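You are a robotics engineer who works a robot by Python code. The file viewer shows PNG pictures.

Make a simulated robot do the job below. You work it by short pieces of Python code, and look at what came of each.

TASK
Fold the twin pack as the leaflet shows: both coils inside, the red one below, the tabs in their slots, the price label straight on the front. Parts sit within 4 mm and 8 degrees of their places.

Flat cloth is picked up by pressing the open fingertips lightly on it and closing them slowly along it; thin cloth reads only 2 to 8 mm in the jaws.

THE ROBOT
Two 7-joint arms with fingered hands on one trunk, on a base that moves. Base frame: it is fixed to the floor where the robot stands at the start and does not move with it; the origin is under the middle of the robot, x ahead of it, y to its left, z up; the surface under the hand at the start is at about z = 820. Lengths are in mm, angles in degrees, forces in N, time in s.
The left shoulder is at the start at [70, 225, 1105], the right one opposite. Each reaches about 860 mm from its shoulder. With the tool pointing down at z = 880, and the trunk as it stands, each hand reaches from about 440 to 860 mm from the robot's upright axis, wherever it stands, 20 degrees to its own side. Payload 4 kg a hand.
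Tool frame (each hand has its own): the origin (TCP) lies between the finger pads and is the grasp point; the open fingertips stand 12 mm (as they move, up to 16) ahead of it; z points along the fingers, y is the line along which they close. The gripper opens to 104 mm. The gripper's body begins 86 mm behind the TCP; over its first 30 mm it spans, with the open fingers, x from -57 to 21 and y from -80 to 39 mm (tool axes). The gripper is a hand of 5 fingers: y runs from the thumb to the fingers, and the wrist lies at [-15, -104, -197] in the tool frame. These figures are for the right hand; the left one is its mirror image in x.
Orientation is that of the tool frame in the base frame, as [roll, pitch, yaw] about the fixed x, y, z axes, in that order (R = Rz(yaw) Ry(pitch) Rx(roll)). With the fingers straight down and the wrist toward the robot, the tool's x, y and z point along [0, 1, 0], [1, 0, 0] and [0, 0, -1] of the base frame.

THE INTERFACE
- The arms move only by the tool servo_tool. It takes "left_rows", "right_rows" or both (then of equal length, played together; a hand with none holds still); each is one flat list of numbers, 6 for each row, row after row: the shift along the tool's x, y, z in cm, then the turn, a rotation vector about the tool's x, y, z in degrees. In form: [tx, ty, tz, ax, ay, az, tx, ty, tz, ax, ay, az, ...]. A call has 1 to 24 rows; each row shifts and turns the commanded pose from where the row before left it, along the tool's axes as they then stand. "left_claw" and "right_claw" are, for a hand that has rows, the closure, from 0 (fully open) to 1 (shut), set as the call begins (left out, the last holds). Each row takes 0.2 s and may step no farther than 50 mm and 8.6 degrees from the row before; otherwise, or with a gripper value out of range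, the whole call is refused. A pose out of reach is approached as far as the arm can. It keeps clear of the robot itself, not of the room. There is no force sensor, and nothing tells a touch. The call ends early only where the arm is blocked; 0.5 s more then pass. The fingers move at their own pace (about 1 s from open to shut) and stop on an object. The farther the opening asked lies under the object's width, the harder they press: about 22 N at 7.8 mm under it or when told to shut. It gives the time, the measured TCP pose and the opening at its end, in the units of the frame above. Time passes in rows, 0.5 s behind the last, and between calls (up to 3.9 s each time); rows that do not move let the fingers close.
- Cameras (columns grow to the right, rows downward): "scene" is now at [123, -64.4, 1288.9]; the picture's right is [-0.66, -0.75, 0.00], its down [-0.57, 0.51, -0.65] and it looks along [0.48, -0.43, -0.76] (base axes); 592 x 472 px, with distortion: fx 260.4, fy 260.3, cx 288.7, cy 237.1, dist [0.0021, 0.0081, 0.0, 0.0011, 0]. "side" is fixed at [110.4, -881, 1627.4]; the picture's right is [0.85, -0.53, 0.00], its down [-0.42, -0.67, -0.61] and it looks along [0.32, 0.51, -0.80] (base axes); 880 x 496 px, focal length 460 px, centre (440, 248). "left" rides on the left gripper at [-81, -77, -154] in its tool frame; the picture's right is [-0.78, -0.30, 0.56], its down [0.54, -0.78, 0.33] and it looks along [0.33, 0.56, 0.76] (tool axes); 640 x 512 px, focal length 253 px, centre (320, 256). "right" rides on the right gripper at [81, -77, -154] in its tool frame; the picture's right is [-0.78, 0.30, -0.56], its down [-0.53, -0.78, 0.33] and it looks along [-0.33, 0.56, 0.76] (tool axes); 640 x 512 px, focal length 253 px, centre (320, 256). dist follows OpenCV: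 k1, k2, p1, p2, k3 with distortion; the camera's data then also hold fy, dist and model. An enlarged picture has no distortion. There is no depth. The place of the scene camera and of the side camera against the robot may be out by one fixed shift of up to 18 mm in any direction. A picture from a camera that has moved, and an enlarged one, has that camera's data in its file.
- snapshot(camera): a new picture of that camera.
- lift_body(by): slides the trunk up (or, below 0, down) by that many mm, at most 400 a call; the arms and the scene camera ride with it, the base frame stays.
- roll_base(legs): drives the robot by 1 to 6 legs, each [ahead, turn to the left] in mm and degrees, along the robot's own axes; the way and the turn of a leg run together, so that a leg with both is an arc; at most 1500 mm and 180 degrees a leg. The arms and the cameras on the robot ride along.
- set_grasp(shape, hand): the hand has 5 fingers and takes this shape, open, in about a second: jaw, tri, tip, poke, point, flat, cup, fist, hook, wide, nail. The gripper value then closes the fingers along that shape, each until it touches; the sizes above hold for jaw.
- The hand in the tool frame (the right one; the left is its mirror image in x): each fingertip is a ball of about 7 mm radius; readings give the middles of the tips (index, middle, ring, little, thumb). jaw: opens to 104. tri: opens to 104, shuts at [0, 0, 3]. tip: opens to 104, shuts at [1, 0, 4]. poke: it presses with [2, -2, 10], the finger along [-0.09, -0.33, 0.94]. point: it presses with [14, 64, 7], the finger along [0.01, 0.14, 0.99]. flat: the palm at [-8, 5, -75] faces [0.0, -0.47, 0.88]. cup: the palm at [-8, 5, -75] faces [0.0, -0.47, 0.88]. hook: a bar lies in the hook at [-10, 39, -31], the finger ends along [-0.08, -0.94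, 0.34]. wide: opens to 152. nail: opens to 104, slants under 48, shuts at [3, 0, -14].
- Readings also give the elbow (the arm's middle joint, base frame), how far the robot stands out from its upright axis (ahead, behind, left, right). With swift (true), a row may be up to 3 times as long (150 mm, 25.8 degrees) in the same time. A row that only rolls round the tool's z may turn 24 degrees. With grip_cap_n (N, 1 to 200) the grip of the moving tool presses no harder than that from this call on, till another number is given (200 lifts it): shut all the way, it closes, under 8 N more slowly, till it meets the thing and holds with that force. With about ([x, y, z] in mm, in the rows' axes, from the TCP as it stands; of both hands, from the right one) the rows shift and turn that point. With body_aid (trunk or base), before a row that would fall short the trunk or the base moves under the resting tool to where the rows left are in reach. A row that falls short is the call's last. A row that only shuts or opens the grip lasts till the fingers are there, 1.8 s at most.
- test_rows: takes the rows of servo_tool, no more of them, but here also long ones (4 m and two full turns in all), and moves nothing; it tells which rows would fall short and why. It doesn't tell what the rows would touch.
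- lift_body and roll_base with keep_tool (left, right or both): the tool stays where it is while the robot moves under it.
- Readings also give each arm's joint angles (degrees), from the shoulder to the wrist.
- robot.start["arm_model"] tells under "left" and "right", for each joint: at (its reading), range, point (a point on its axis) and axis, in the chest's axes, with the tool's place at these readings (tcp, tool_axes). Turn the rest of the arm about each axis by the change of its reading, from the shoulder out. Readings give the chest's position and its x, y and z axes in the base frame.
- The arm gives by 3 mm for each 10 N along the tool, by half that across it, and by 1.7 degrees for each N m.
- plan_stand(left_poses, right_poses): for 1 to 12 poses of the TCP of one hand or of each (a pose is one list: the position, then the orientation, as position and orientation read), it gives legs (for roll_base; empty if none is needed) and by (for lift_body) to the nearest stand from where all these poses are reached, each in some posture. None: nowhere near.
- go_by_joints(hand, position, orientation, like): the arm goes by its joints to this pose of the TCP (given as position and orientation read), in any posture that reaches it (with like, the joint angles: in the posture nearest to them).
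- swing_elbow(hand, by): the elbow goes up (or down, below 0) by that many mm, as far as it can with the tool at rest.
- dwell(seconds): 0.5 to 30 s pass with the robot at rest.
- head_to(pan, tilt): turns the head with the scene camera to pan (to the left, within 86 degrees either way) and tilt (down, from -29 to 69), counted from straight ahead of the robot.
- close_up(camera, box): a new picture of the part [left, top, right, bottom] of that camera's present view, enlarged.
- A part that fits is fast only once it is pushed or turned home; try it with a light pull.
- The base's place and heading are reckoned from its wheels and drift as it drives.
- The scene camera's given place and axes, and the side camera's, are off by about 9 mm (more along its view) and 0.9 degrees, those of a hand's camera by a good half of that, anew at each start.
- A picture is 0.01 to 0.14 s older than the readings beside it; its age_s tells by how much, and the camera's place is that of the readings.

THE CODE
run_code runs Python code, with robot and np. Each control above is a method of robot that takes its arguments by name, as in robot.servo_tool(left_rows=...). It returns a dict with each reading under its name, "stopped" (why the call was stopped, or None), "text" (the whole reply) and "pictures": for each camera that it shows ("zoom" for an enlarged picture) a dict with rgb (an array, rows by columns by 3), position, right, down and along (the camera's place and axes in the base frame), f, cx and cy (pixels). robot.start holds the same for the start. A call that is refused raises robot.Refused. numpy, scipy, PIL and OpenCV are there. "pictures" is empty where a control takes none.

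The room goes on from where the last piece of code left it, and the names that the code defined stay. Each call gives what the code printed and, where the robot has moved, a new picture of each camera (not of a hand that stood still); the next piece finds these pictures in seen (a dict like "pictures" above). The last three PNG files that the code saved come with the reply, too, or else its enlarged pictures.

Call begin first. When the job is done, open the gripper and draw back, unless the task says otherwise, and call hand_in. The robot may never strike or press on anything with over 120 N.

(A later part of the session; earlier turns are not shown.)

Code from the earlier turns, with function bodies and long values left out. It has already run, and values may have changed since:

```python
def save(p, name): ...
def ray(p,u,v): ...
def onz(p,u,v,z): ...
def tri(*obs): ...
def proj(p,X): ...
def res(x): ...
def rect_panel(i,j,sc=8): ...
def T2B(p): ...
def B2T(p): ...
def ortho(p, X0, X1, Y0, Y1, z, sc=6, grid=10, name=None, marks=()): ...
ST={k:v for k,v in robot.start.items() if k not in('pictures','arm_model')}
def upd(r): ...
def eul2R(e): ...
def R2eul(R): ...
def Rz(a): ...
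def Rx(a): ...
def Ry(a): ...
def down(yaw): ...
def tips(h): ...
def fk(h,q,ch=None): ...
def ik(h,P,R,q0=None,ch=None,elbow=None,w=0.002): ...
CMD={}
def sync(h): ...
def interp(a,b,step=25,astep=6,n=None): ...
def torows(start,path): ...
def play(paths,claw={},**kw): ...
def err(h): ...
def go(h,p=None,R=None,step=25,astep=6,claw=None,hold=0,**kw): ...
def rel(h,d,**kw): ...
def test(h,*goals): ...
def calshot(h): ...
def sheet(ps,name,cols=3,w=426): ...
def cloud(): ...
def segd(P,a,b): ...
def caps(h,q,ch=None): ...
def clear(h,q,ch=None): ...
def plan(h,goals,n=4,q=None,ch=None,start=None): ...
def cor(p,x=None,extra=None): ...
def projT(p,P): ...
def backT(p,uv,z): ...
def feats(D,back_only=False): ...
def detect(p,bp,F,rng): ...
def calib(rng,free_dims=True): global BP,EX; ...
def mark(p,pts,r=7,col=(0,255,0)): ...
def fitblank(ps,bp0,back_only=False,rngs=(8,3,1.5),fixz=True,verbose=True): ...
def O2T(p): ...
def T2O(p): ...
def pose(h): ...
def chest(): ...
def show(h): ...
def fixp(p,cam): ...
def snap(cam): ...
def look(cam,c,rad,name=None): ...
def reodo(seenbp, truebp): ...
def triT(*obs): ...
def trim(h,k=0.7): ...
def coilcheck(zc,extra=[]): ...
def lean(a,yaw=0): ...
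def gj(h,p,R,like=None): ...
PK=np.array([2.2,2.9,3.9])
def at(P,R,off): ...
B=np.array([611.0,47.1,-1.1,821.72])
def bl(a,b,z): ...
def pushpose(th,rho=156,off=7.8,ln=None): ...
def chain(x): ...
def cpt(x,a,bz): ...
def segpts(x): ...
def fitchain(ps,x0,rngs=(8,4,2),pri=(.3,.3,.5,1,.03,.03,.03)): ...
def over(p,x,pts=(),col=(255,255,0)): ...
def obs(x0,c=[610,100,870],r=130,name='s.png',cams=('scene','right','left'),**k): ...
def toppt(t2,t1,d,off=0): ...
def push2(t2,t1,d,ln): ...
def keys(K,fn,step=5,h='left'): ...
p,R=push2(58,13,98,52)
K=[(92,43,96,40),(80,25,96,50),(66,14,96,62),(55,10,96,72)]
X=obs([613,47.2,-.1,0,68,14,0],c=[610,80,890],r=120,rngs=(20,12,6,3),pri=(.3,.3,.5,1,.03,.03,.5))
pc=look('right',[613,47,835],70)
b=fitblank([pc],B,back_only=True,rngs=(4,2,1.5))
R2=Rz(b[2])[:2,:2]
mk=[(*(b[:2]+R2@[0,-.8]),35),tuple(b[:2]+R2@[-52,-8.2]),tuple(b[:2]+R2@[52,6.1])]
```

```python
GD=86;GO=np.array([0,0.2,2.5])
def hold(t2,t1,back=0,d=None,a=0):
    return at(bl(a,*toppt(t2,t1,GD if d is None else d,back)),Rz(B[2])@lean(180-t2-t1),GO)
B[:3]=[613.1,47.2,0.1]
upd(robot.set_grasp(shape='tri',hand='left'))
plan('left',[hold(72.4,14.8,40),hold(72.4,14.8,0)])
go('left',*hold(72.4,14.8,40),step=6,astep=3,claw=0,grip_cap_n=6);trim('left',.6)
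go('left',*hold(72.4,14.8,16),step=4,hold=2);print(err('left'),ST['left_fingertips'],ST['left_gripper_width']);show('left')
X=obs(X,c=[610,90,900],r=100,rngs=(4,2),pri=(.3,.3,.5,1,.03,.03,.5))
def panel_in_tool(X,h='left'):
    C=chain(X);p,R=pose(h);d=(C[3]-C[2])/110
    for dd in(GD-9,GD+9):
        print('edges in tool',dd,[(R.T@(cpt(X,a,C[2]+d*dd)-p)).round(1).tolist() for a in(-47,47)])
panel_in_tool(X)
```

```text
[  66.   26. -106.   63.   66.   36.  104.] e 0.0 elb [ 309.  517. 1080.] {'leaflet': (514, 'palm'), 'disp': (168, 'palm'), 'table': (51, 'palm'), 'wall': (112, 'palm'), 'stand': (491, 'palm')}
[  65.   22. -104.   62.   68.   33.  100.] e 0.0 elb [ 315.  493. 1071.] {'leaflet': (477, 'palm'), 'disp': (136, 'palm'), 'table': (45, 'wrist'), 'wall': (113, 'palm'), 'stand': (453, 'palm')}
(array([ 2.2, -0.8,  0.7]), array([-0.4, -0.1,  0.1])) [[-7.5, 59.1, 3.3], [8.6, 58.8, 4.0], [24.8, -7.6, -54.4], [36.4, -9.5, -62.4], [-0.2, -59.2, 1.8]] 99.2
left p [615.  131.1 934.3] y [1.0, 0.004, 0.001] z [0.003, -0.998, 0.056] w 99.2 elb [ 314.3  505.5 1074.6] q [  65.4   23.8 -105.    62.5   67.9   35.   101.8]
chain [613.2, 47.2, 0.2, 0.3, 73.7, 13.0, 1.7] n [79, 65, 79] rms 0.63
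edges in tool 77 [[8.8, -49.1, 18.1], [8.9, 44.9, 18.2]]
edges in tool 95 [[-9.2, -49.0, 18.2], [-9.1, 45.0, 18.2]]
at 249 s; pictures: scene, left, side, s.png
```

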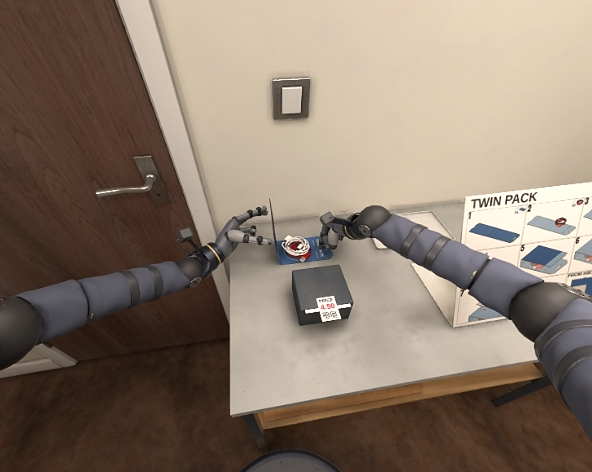

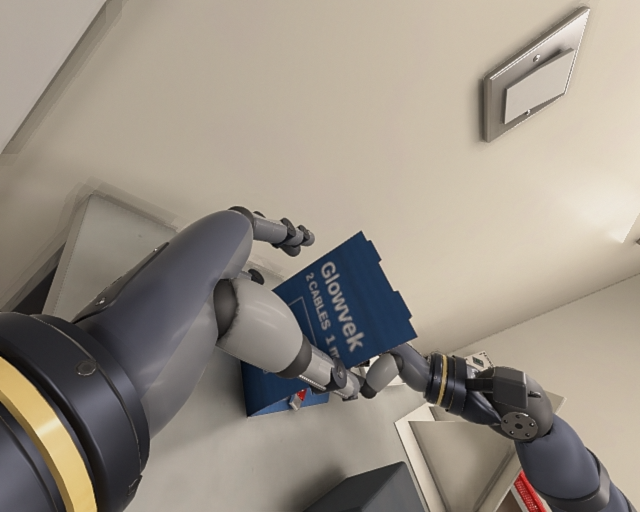

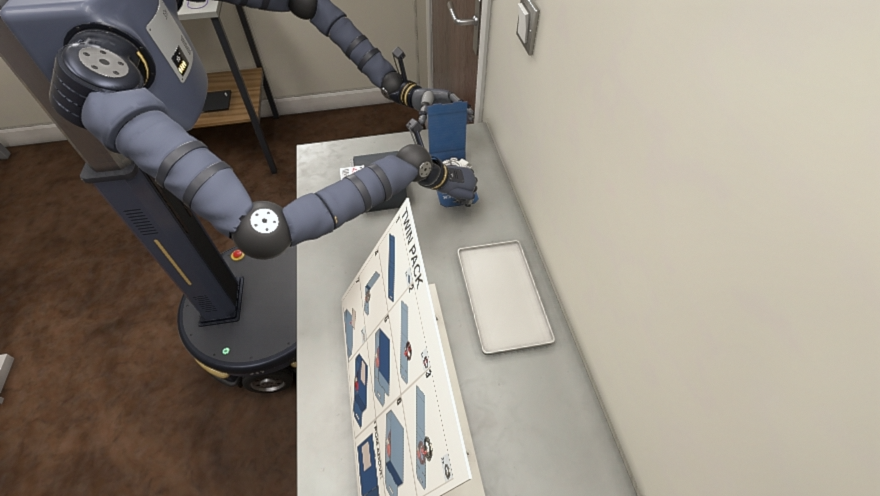

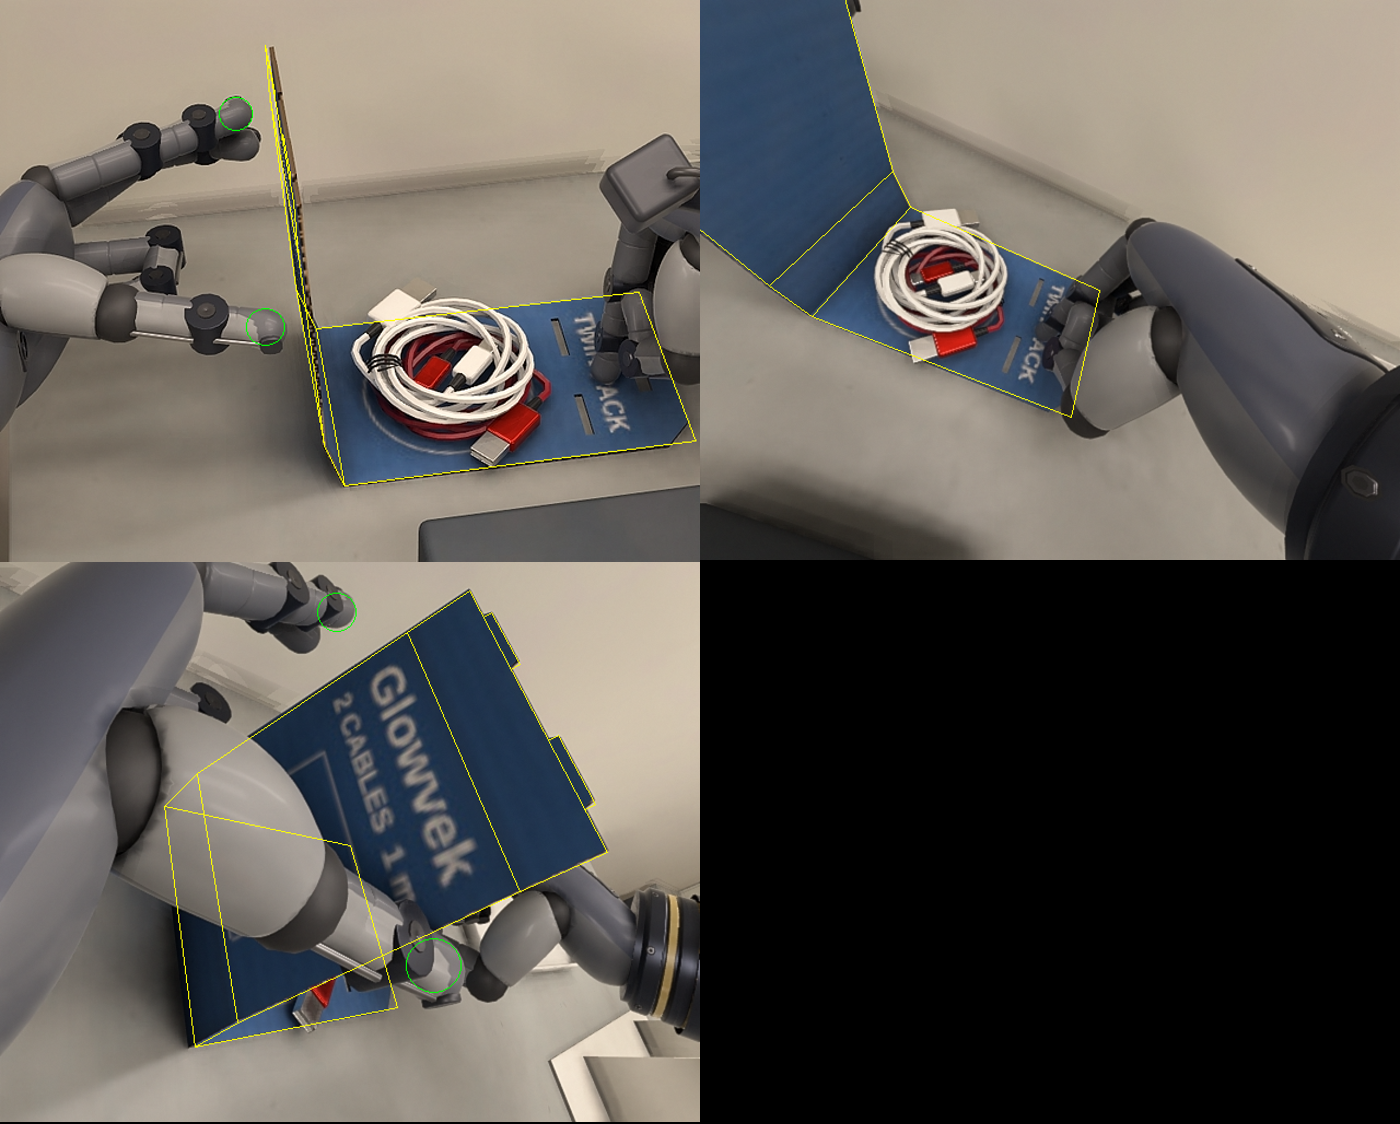

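```python
CMD['left']=(CMD['left'][0]+np.array([2.0,0,0]),CMD['left'][1])
GO=np.array([0,0.0,1.2])
go('left',*hold(73.2,13.7,14),step=3);go('left',*hold(73.2,13.7,0),step=2,hold=2);print(err('left'))
X=obs(X,c=[610,100,910],r=90,rngs=(4,2),pri=(.3,.3,.5,1,.03,.03,.5));panel_in_tool(X)
```

```text
(array([-0.9,  1.3, -0.7]), array([-0.1,  0. , -0. ]))
chain [612.9, 45.8, 0.2, 0.2, 71.2, 15.8, 1.0] n [62, 66, 77] rms 0.5
edges in tool 77 [[8.3, -46.5, 3.6], [8.2, 47.5, 3.5]]
edges in tool 95 [[-9.7, -46.5, 3.8], [-9.8, 47.5, 3.6]]
at 251 s; pictures: scene, left, side, s.png
```

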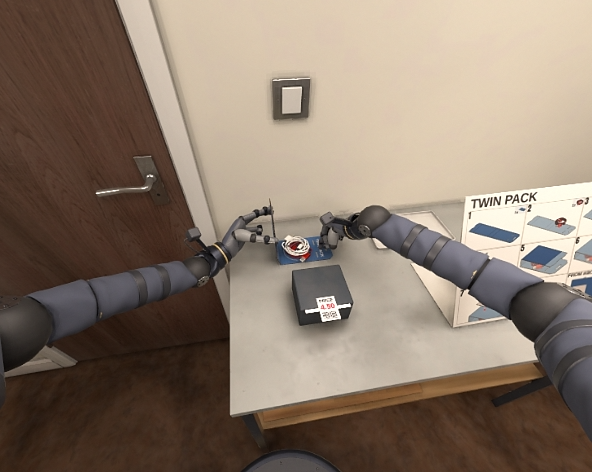

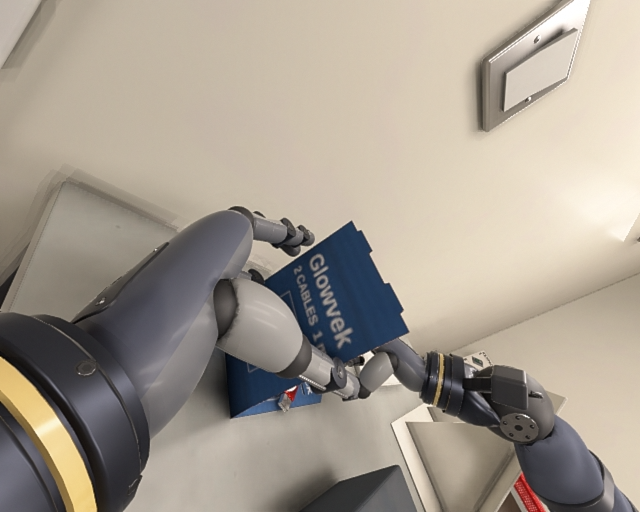

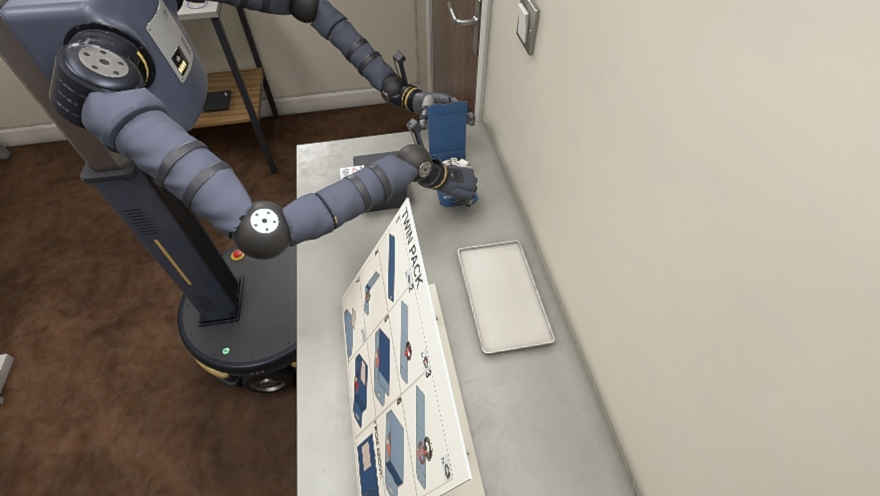

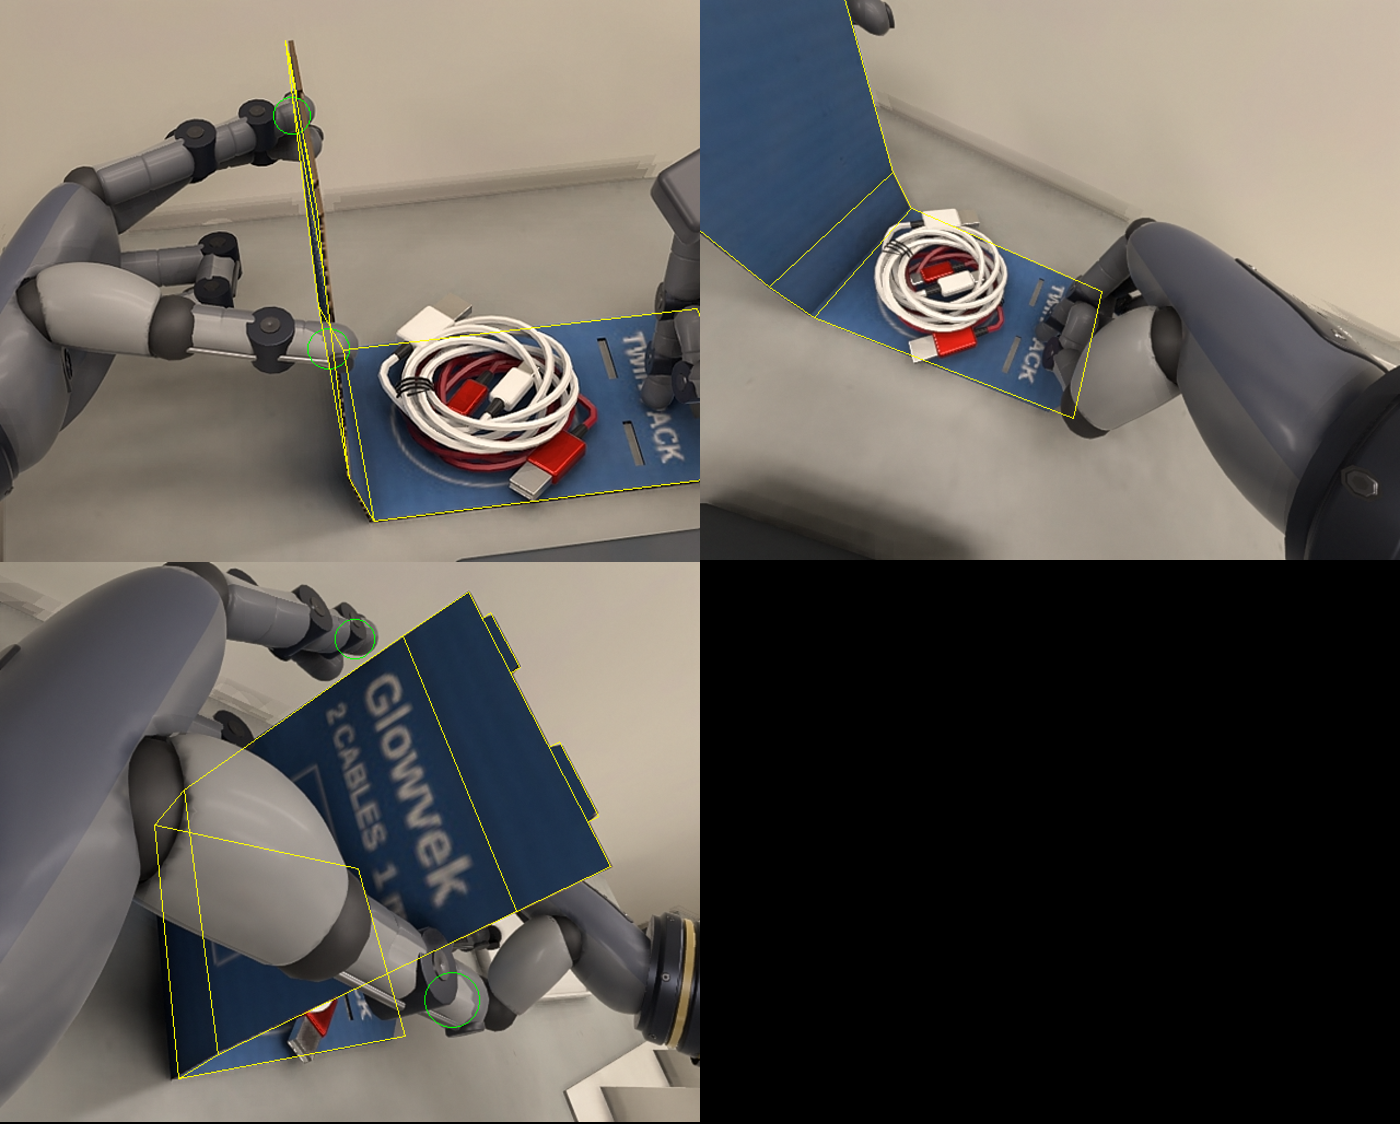

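```python
rel('left',[0,-1.2,0]);go('left',claw=0.3,hold=8,grip_cap_n=6);print(ST['left_gripper_width'],ST['left_fingertips'],err('left'))
X=obs(X,c=[610,100,910],r=90,rngs=(4,2),pri=(.3,.3,.5,1,.03,.03,.5));panel_in_tool(X)
```

```text
87.8 [[-8.8, 53.1, 4.1], [9.1, 52.8, 4.6], [24.9, -4.9, -64.6], [36.8, -7.1, -70.0], [-0.2, -51.7, 2.4]] (array([0.3, 1.1, 0.3]), array([-0.1,  0.1, -0. ]))
chain [613.1, 47.8, 0.2, 0.7, 75.0, 10.4, 1.1] n [50, 65, 75] rms 0.54
edges in tool 77 [[7.2, -47.3, 0.9], [7.1, 46.7, 0.7]]
edges in tool 95 [[-10.8, -47.3, 0.7], [-10.9, 46.7, 0.5]]
at 254 s; pictures: scene, left, side, s.png
```

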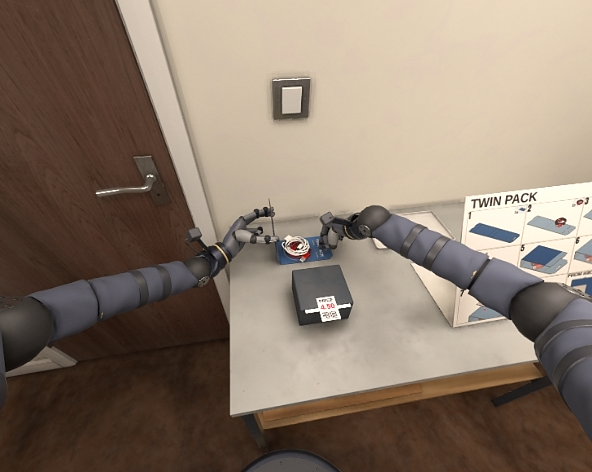

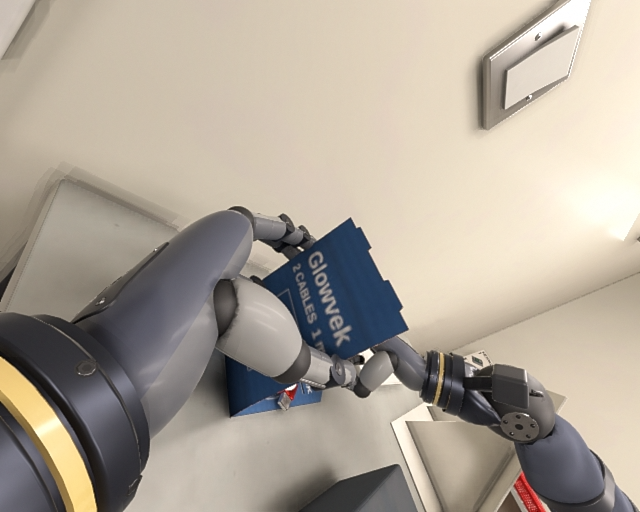

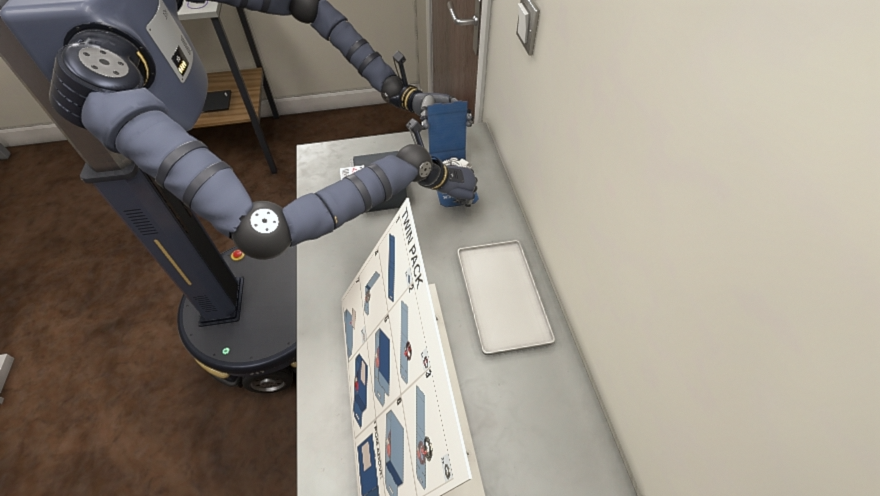

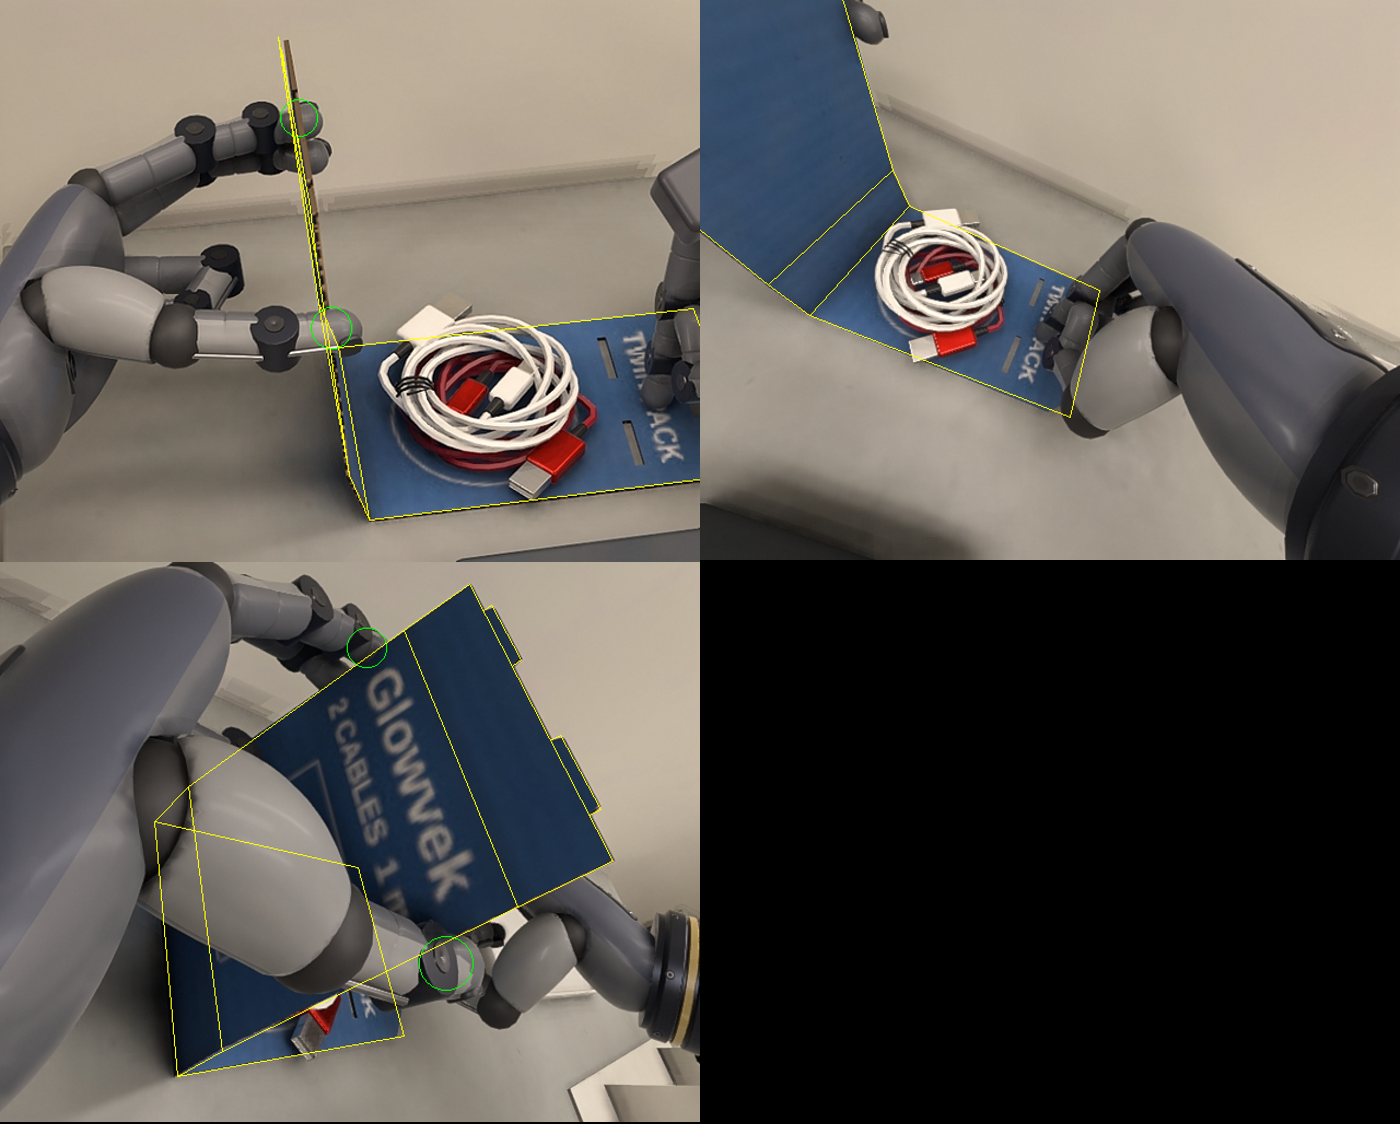

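```python
GD=85.3;GO=np.array([0,0,1.4])
print(hold(73.2,13.3)[0]-CMD['left'][0])
K=[(73.2,13.3),(82,20),(90,32),(90,48)]
play({'left':keys(K,hold,4)});print(err('left'),err('right'),ST['left_gripper_width'],clear('left',ST['left_joint angles']))
X=obs([613.1,47.2,.1,0,90,48,0],c=[610,30,880],r=100,rngs=(8,4,2),pri=(.3,.3,.5,1,.03,.03,.5));panel_in_tool(X)
```

```text
[-0.   2.  -0.8]
(array([-1.8, -0.9,  1.4]), array([-0.4, -0.1,  0. ])) (array([1. , 2.1, 3.7]), array([ 0.1, -0.1,  0.2])) 88.5 {'leaflet': (322, 'cam'), 'disp': (90, 'wrist'), 'table': (105, 'palm'), 'wall': (112, 'palm'), 'stand': (378, 'palm')}
chain [613.6, 47.1, -0.2, -0.1, 95.1, 40.4, -1.2] n [107, 88, 66] rms 0.65
edges in tool 76.3 [[9.1, -44.7, 0.1], [8.8, 49.3, 0.7]]
edges in tool 94.3 [[-8.9, -44.8, -0.5], [-9.2, 49.2, 0.0]]
at 259 s; pictures: scene, left, side, s.png
```

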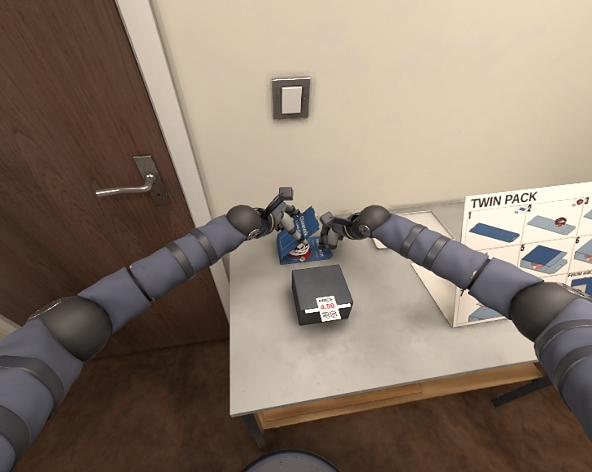

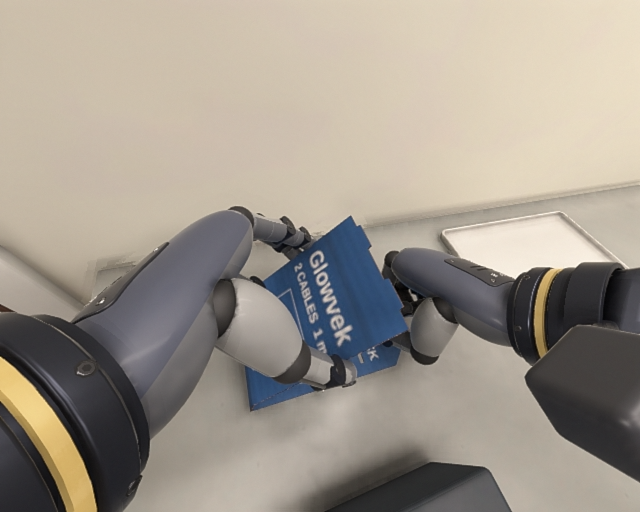

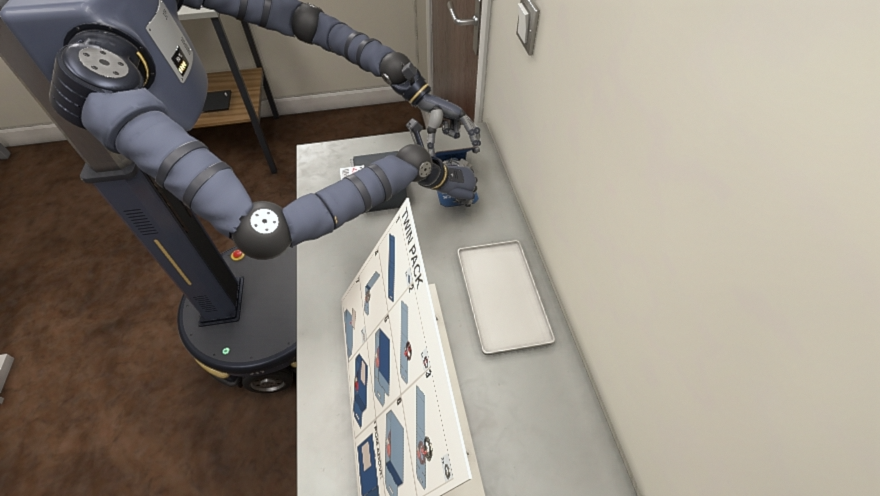

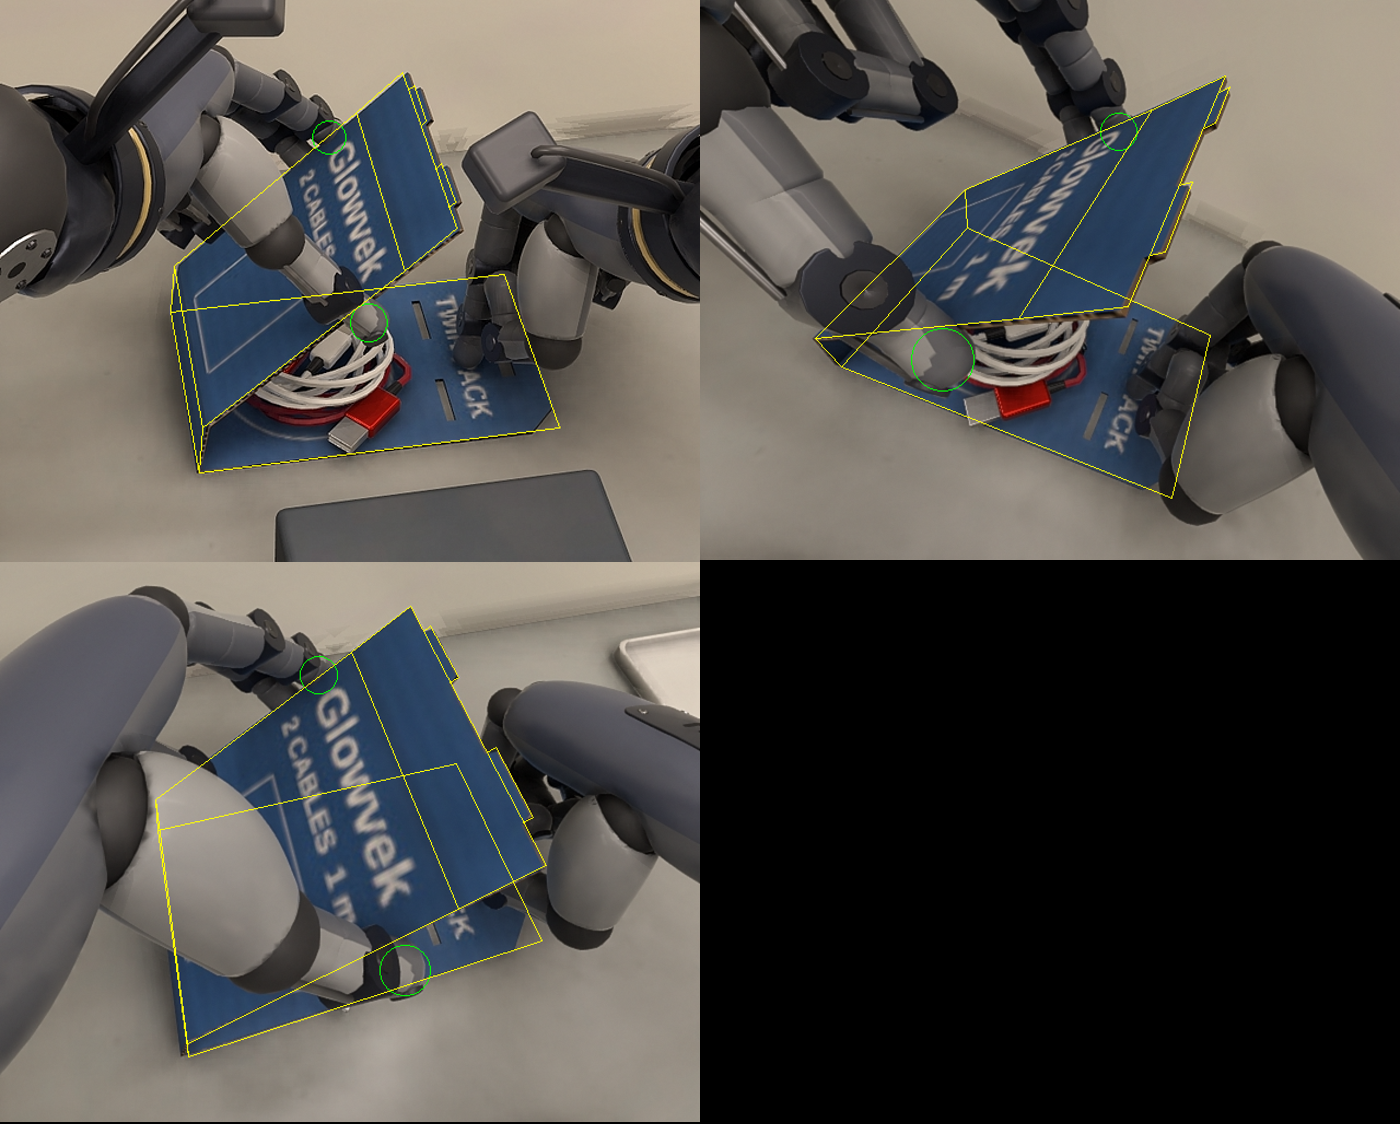

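```python
rel('right',[0,0,5],step=1.5);rel('right',[0,-8,20],step=5)
plan('right',[([590,-75,900],lean(-15)),([500,-115,935],lean(-5)),([467,-120,925],lean(0))])
go('right',[590,-75,900],lean(-15),step=10);go('right',[500,-115,935],lean(-5),step=12);go('right',[467,-120,925],lean(0),step=10,hold=1)
print(clear('right',ST['right_joint angles']),err('right'),err('left'))
X=obs(X,c=[610,30,880],r=95,rngs=(6,4,2),pri=(.3,.3,.5,1,.03,.03,.5),cams=('scene','right','left','side'));panel_in_tool(X)
```

```text
[ 56.  48. -60.  88.  57. -54.  42.] e 0.0 elb [ 215. -294. 1084.] {'leaflet': (46, 'fore'), 'disp': (75, 'wrist'), 'table': (86, 'palm'), 'wall': (125, 'palm'), 'stand': (188, 'fore')}
[ 54.  63. -60. 112.  51. -64.  50.] e 0.0 elb [ 156. -345. 1119.] {'leaflet': (54, 'fore'), 'disp': (110, 'palm'), 'table': (133, 'palm'), 'wall': (158, 'palm'), 'stand': (191, 'palm')}
[ 52.  66. -62. 119.  45. -67.  54.] e 0.0 elb [ 141. -353. 1123.] {'leaflet': (80, 'wrist'), 'disp': (114, 'palm'), 'table': (155, 'palm'), 'wall': (234, 'palm'), 'stand': (193, 'palm')}
{'leaflet': (90, 'palm'), 'disp': (113, 'palm'), 'table': (155, 'palm'), 'wall': (257, 'palm'), 'stand': (194, 'palm')} (array([0.3, 1.1, 0.2]), array([ 0.2, -0. , -0. ])) (array([-0.2,  0.5, -0.5]), array([-0.5,  0.1, -0.1]))
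chain [615.5, 50.7, -0.0, -0.4, 102.6, 33.1, 0.9] n [112, 113, 68, 92] rms 0.68
edges in tool 76.3 [[7.8, -44.4, 0.9], [7.6, 49.6, 0.8]]
edges in tool 94.3 [[-10.2, -44.4, 0.2], [-10.4, 49.6, 0.2]]
at 268 s; pictures: scene, right, side, s.png
```

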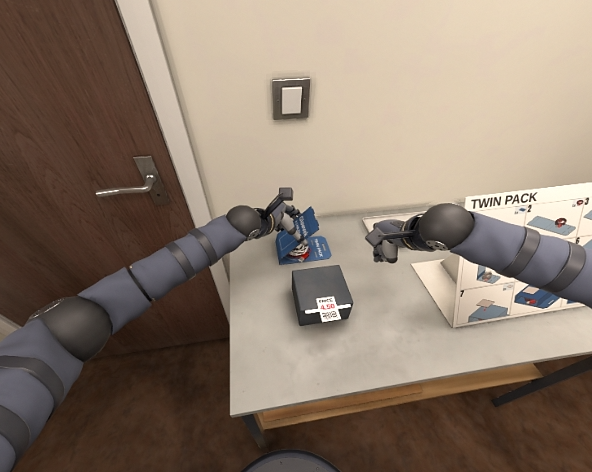

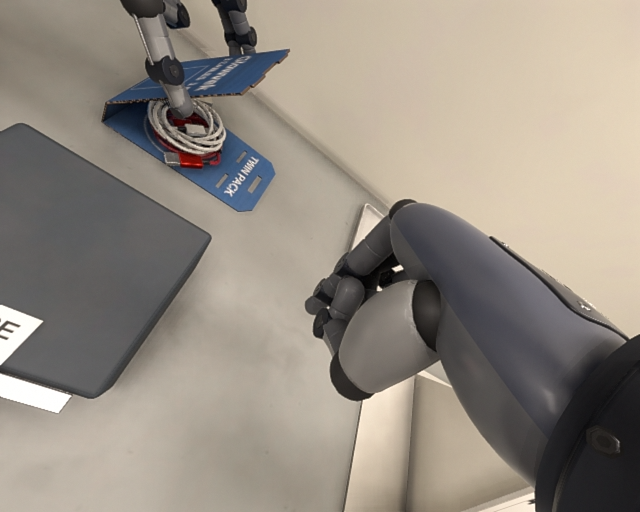

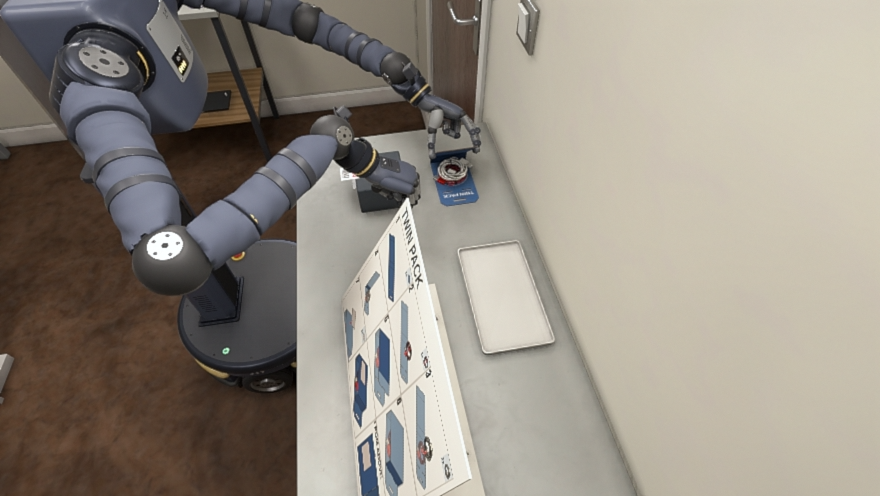

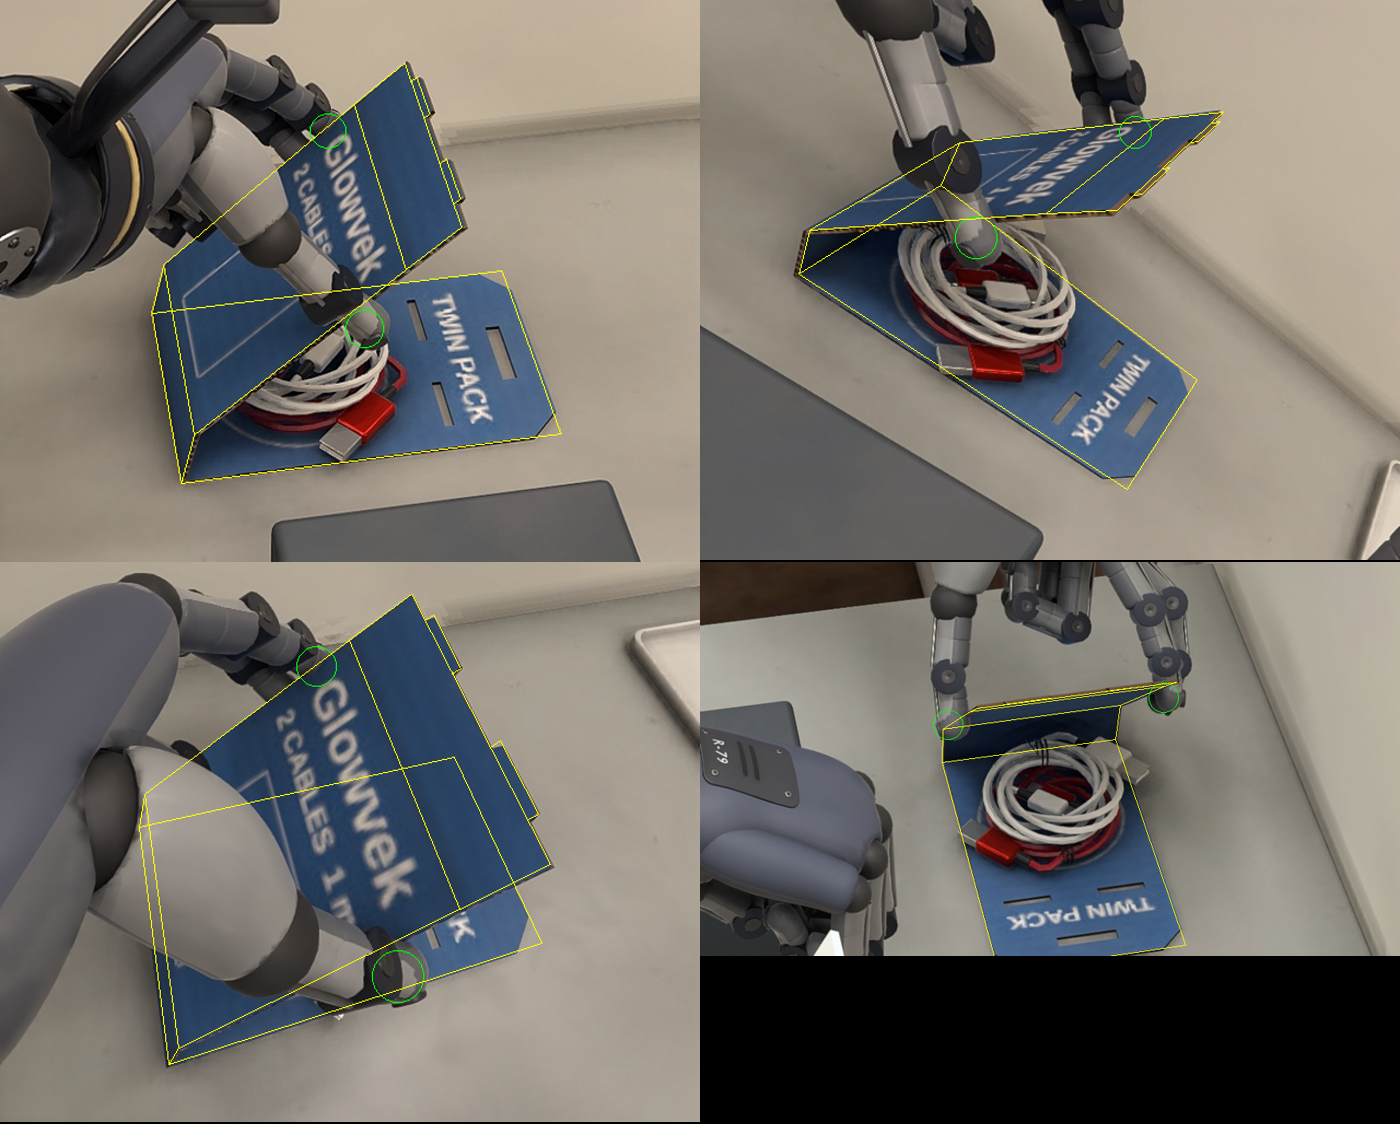

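```python
p1=look('side',[615,0,822],80);p2=look('right',[615,0,822],70);p3=look('scene',[615,0,822],80)
for p in(p1,p2,p3): b=fitblank([p],[615.5,50.7,0,821.72],back_only=True,rngs=(3,1.5))
B[:3]=[615.3,50.6,0.0]
Rr=lean(-24)
W=[([520,-115,930],lean(-8)),at(bl(0,-104,880),Rr,PK),at(bl(0,-95.5,836),Rr,PK)]
plan('right',W)
for w in W:
    go('right',*w,step=10,astep=3,hold=1);print(clear('right',ST['right_joint angles'])['leaflet'],err('right')[0])
    if clear('right',ST['right_joint angles'])['leaflet'][0]<20: break
ps=[look(c,bl(0,-80,830),50) for c in('scene','right')]
sheet([mark(p,tips('right')[:1]) for p in ps],'s.png',2,600);print(tips('right')[0],bl(0,-95.5,836))
```

```text
blank [615.81, 50.23, -0.1, 821.72] n [86] rms 0.17
blank [612.76, 51.08, -0.07, 821.72] n [77] rms 0.23
blank [615.0, 49.98, -0.04, 821.72] n [77] rms 0.23
[ 54.  61. -59. 107.  53. -60.  47.] e 0.0 elb [ 164. -339. 1114.] {'leaflet': (68, 'wrist'), 'disp': (116, 'palm'), 'table': (156, 'palm'), 'wall': (205, 'palm'), 'stand': (190, 'palm')}
[ 53.  44. -58.  79.  65. -46.  35.] e 0.0 elb [ 224. -277. 1068.] {'leaflet': (30, 'fore'), 'disp': (102, 'wrist'), 'table': (98, 'palm'), 'wall': (113, 'palm'), 'stand': (183, 'wrist')}
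[ 50.  41. -59.  75.  63. -42.  34.] e 0.0 elb [ 225. -264. 1051.] {'leaflet': (30, 'fore'), 'disp': (69, 'wrist'), 'table': (54, 'palm'), 'wall': (113, 'palm'), 'stand': (157, 'wrist')}
(68, 'wrist') [ 1.2 -0.  -0.9]
(31, 'fore') [1.9 0.5 0.8]
(32, 'fore') [ 1.4 -0.4 -1. ]
[614.2 -44.8 836.2] [615.3 -44.9 836. ]
at 274 s; pictures: scene, right, side, s.png
```

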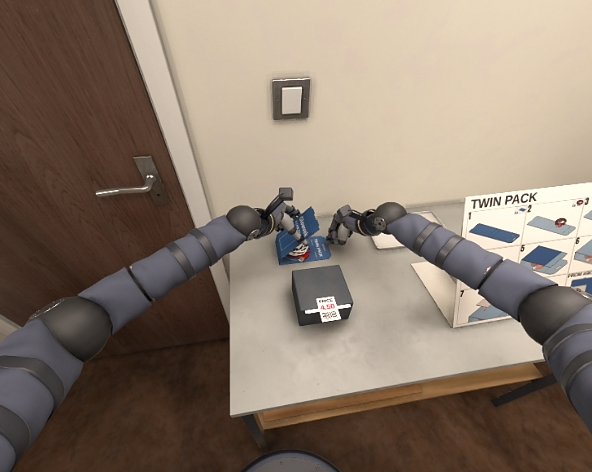

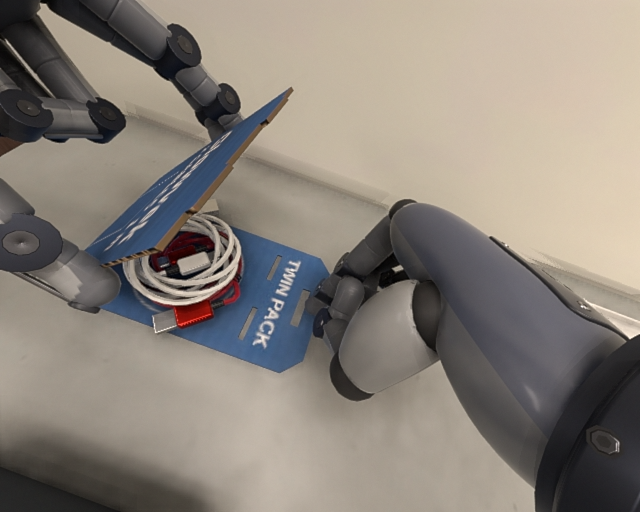

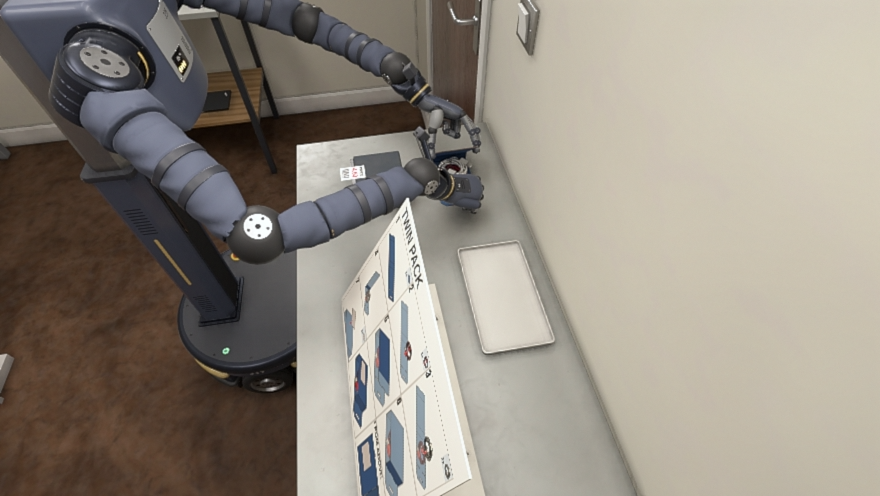

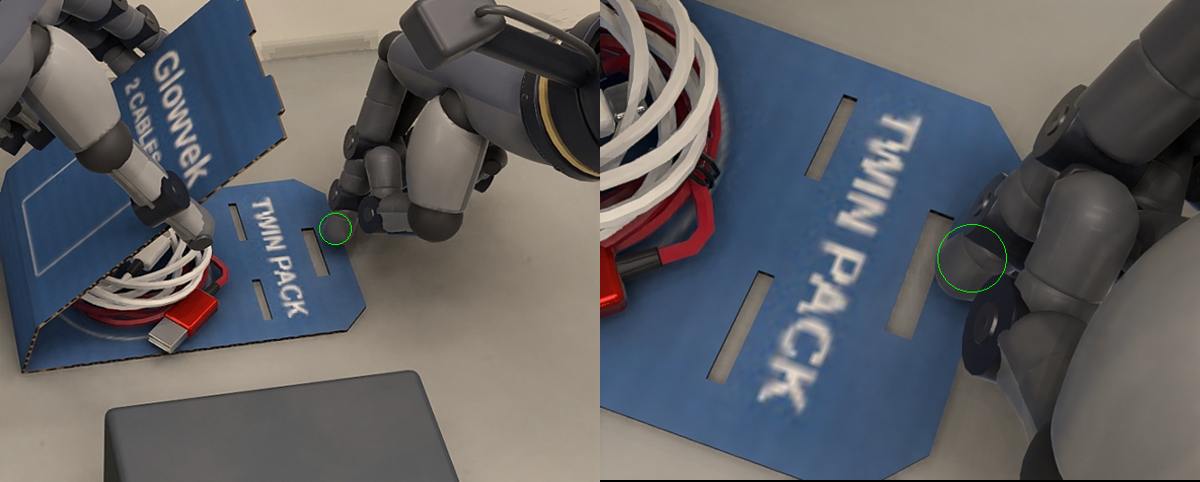

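```python
for z in (832,830,828.8,827.8):
    go('right',*at(bl(1,-95,z),Rr,PK),step=1.5);e=err('right')[0];print(z,e)
    if e[2]>2: break
def pframe(x):
    C=chain(x);an=x[3]+x[4]+x[5];return cpt(x,0,C[2]),Rz(x[2])@Rx(an)
X=obs(X,c=[610,30,880],r=95,rngs=(4,2),pri=(.3,.3,.5,1,.03,.03,.5),name='s0.png')
def setrel(x):
    global REL,X0
    o,R=pframe(x);REL=(R.T@(CMD['left'][0]-o),R.T@CMD['left'][1]);X0=np.array(x)
def hold2(t2,t1,dz=0):
    x=X0.copy();x[4:6]=t2,t1;o,R=pframe(x);return o+R@REL[0]+[0,0,dz],R@REL[1]
setrel(X)
K=[(X[4],X[5],0),(90,50,.4),(74,72,.6)]
play({'left':keys(K,hold2,2.5)},grip_cap_n=10);print(err('left'),err('right'),ST['left_gripper_width'])
X=obs([*X0[:4],74,72,0],c=[610,40,870],r=95,rngs=(8,4,2),pri=(.3,.3,.5,1,.03,.03,.5));panel_in_tool(X)
```

```text
832 [ 1.  -0.   0.1]
830 [ 0.2  0.4 -0.1]
828.8 [-1.  -0.8  1.1]
827.8 [ 1.1 -0.6  1. ]
chain [614.2, 50.8, -0.1, 0.1, 102.7, 32.6, -1.6] n [109, 80, 65] rms 0.61
(array([-0.9,  1.3,  0.7]), array([-0.3,  0.4,  0.1])) (array([0.1, 0.7, 2.1]), array([ 0. , -0.1, -0. ])) 88.9
chain [613.9, 51.0, 0.5, 0.5, 75.2, 70.1, -3.0] n [96, 88, 71] rms 0.53
edges in tool 76.3 [[5.7, -45.3, 1.2], [5.9, 48.7, 0.5]]
edges in tool 94.3 [[-12.2, -45.2, 0.4], [-12.0, 48.8, -0.4]]
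at 278 s; pictures: scene, right, left, side, s0.png, s.png
```

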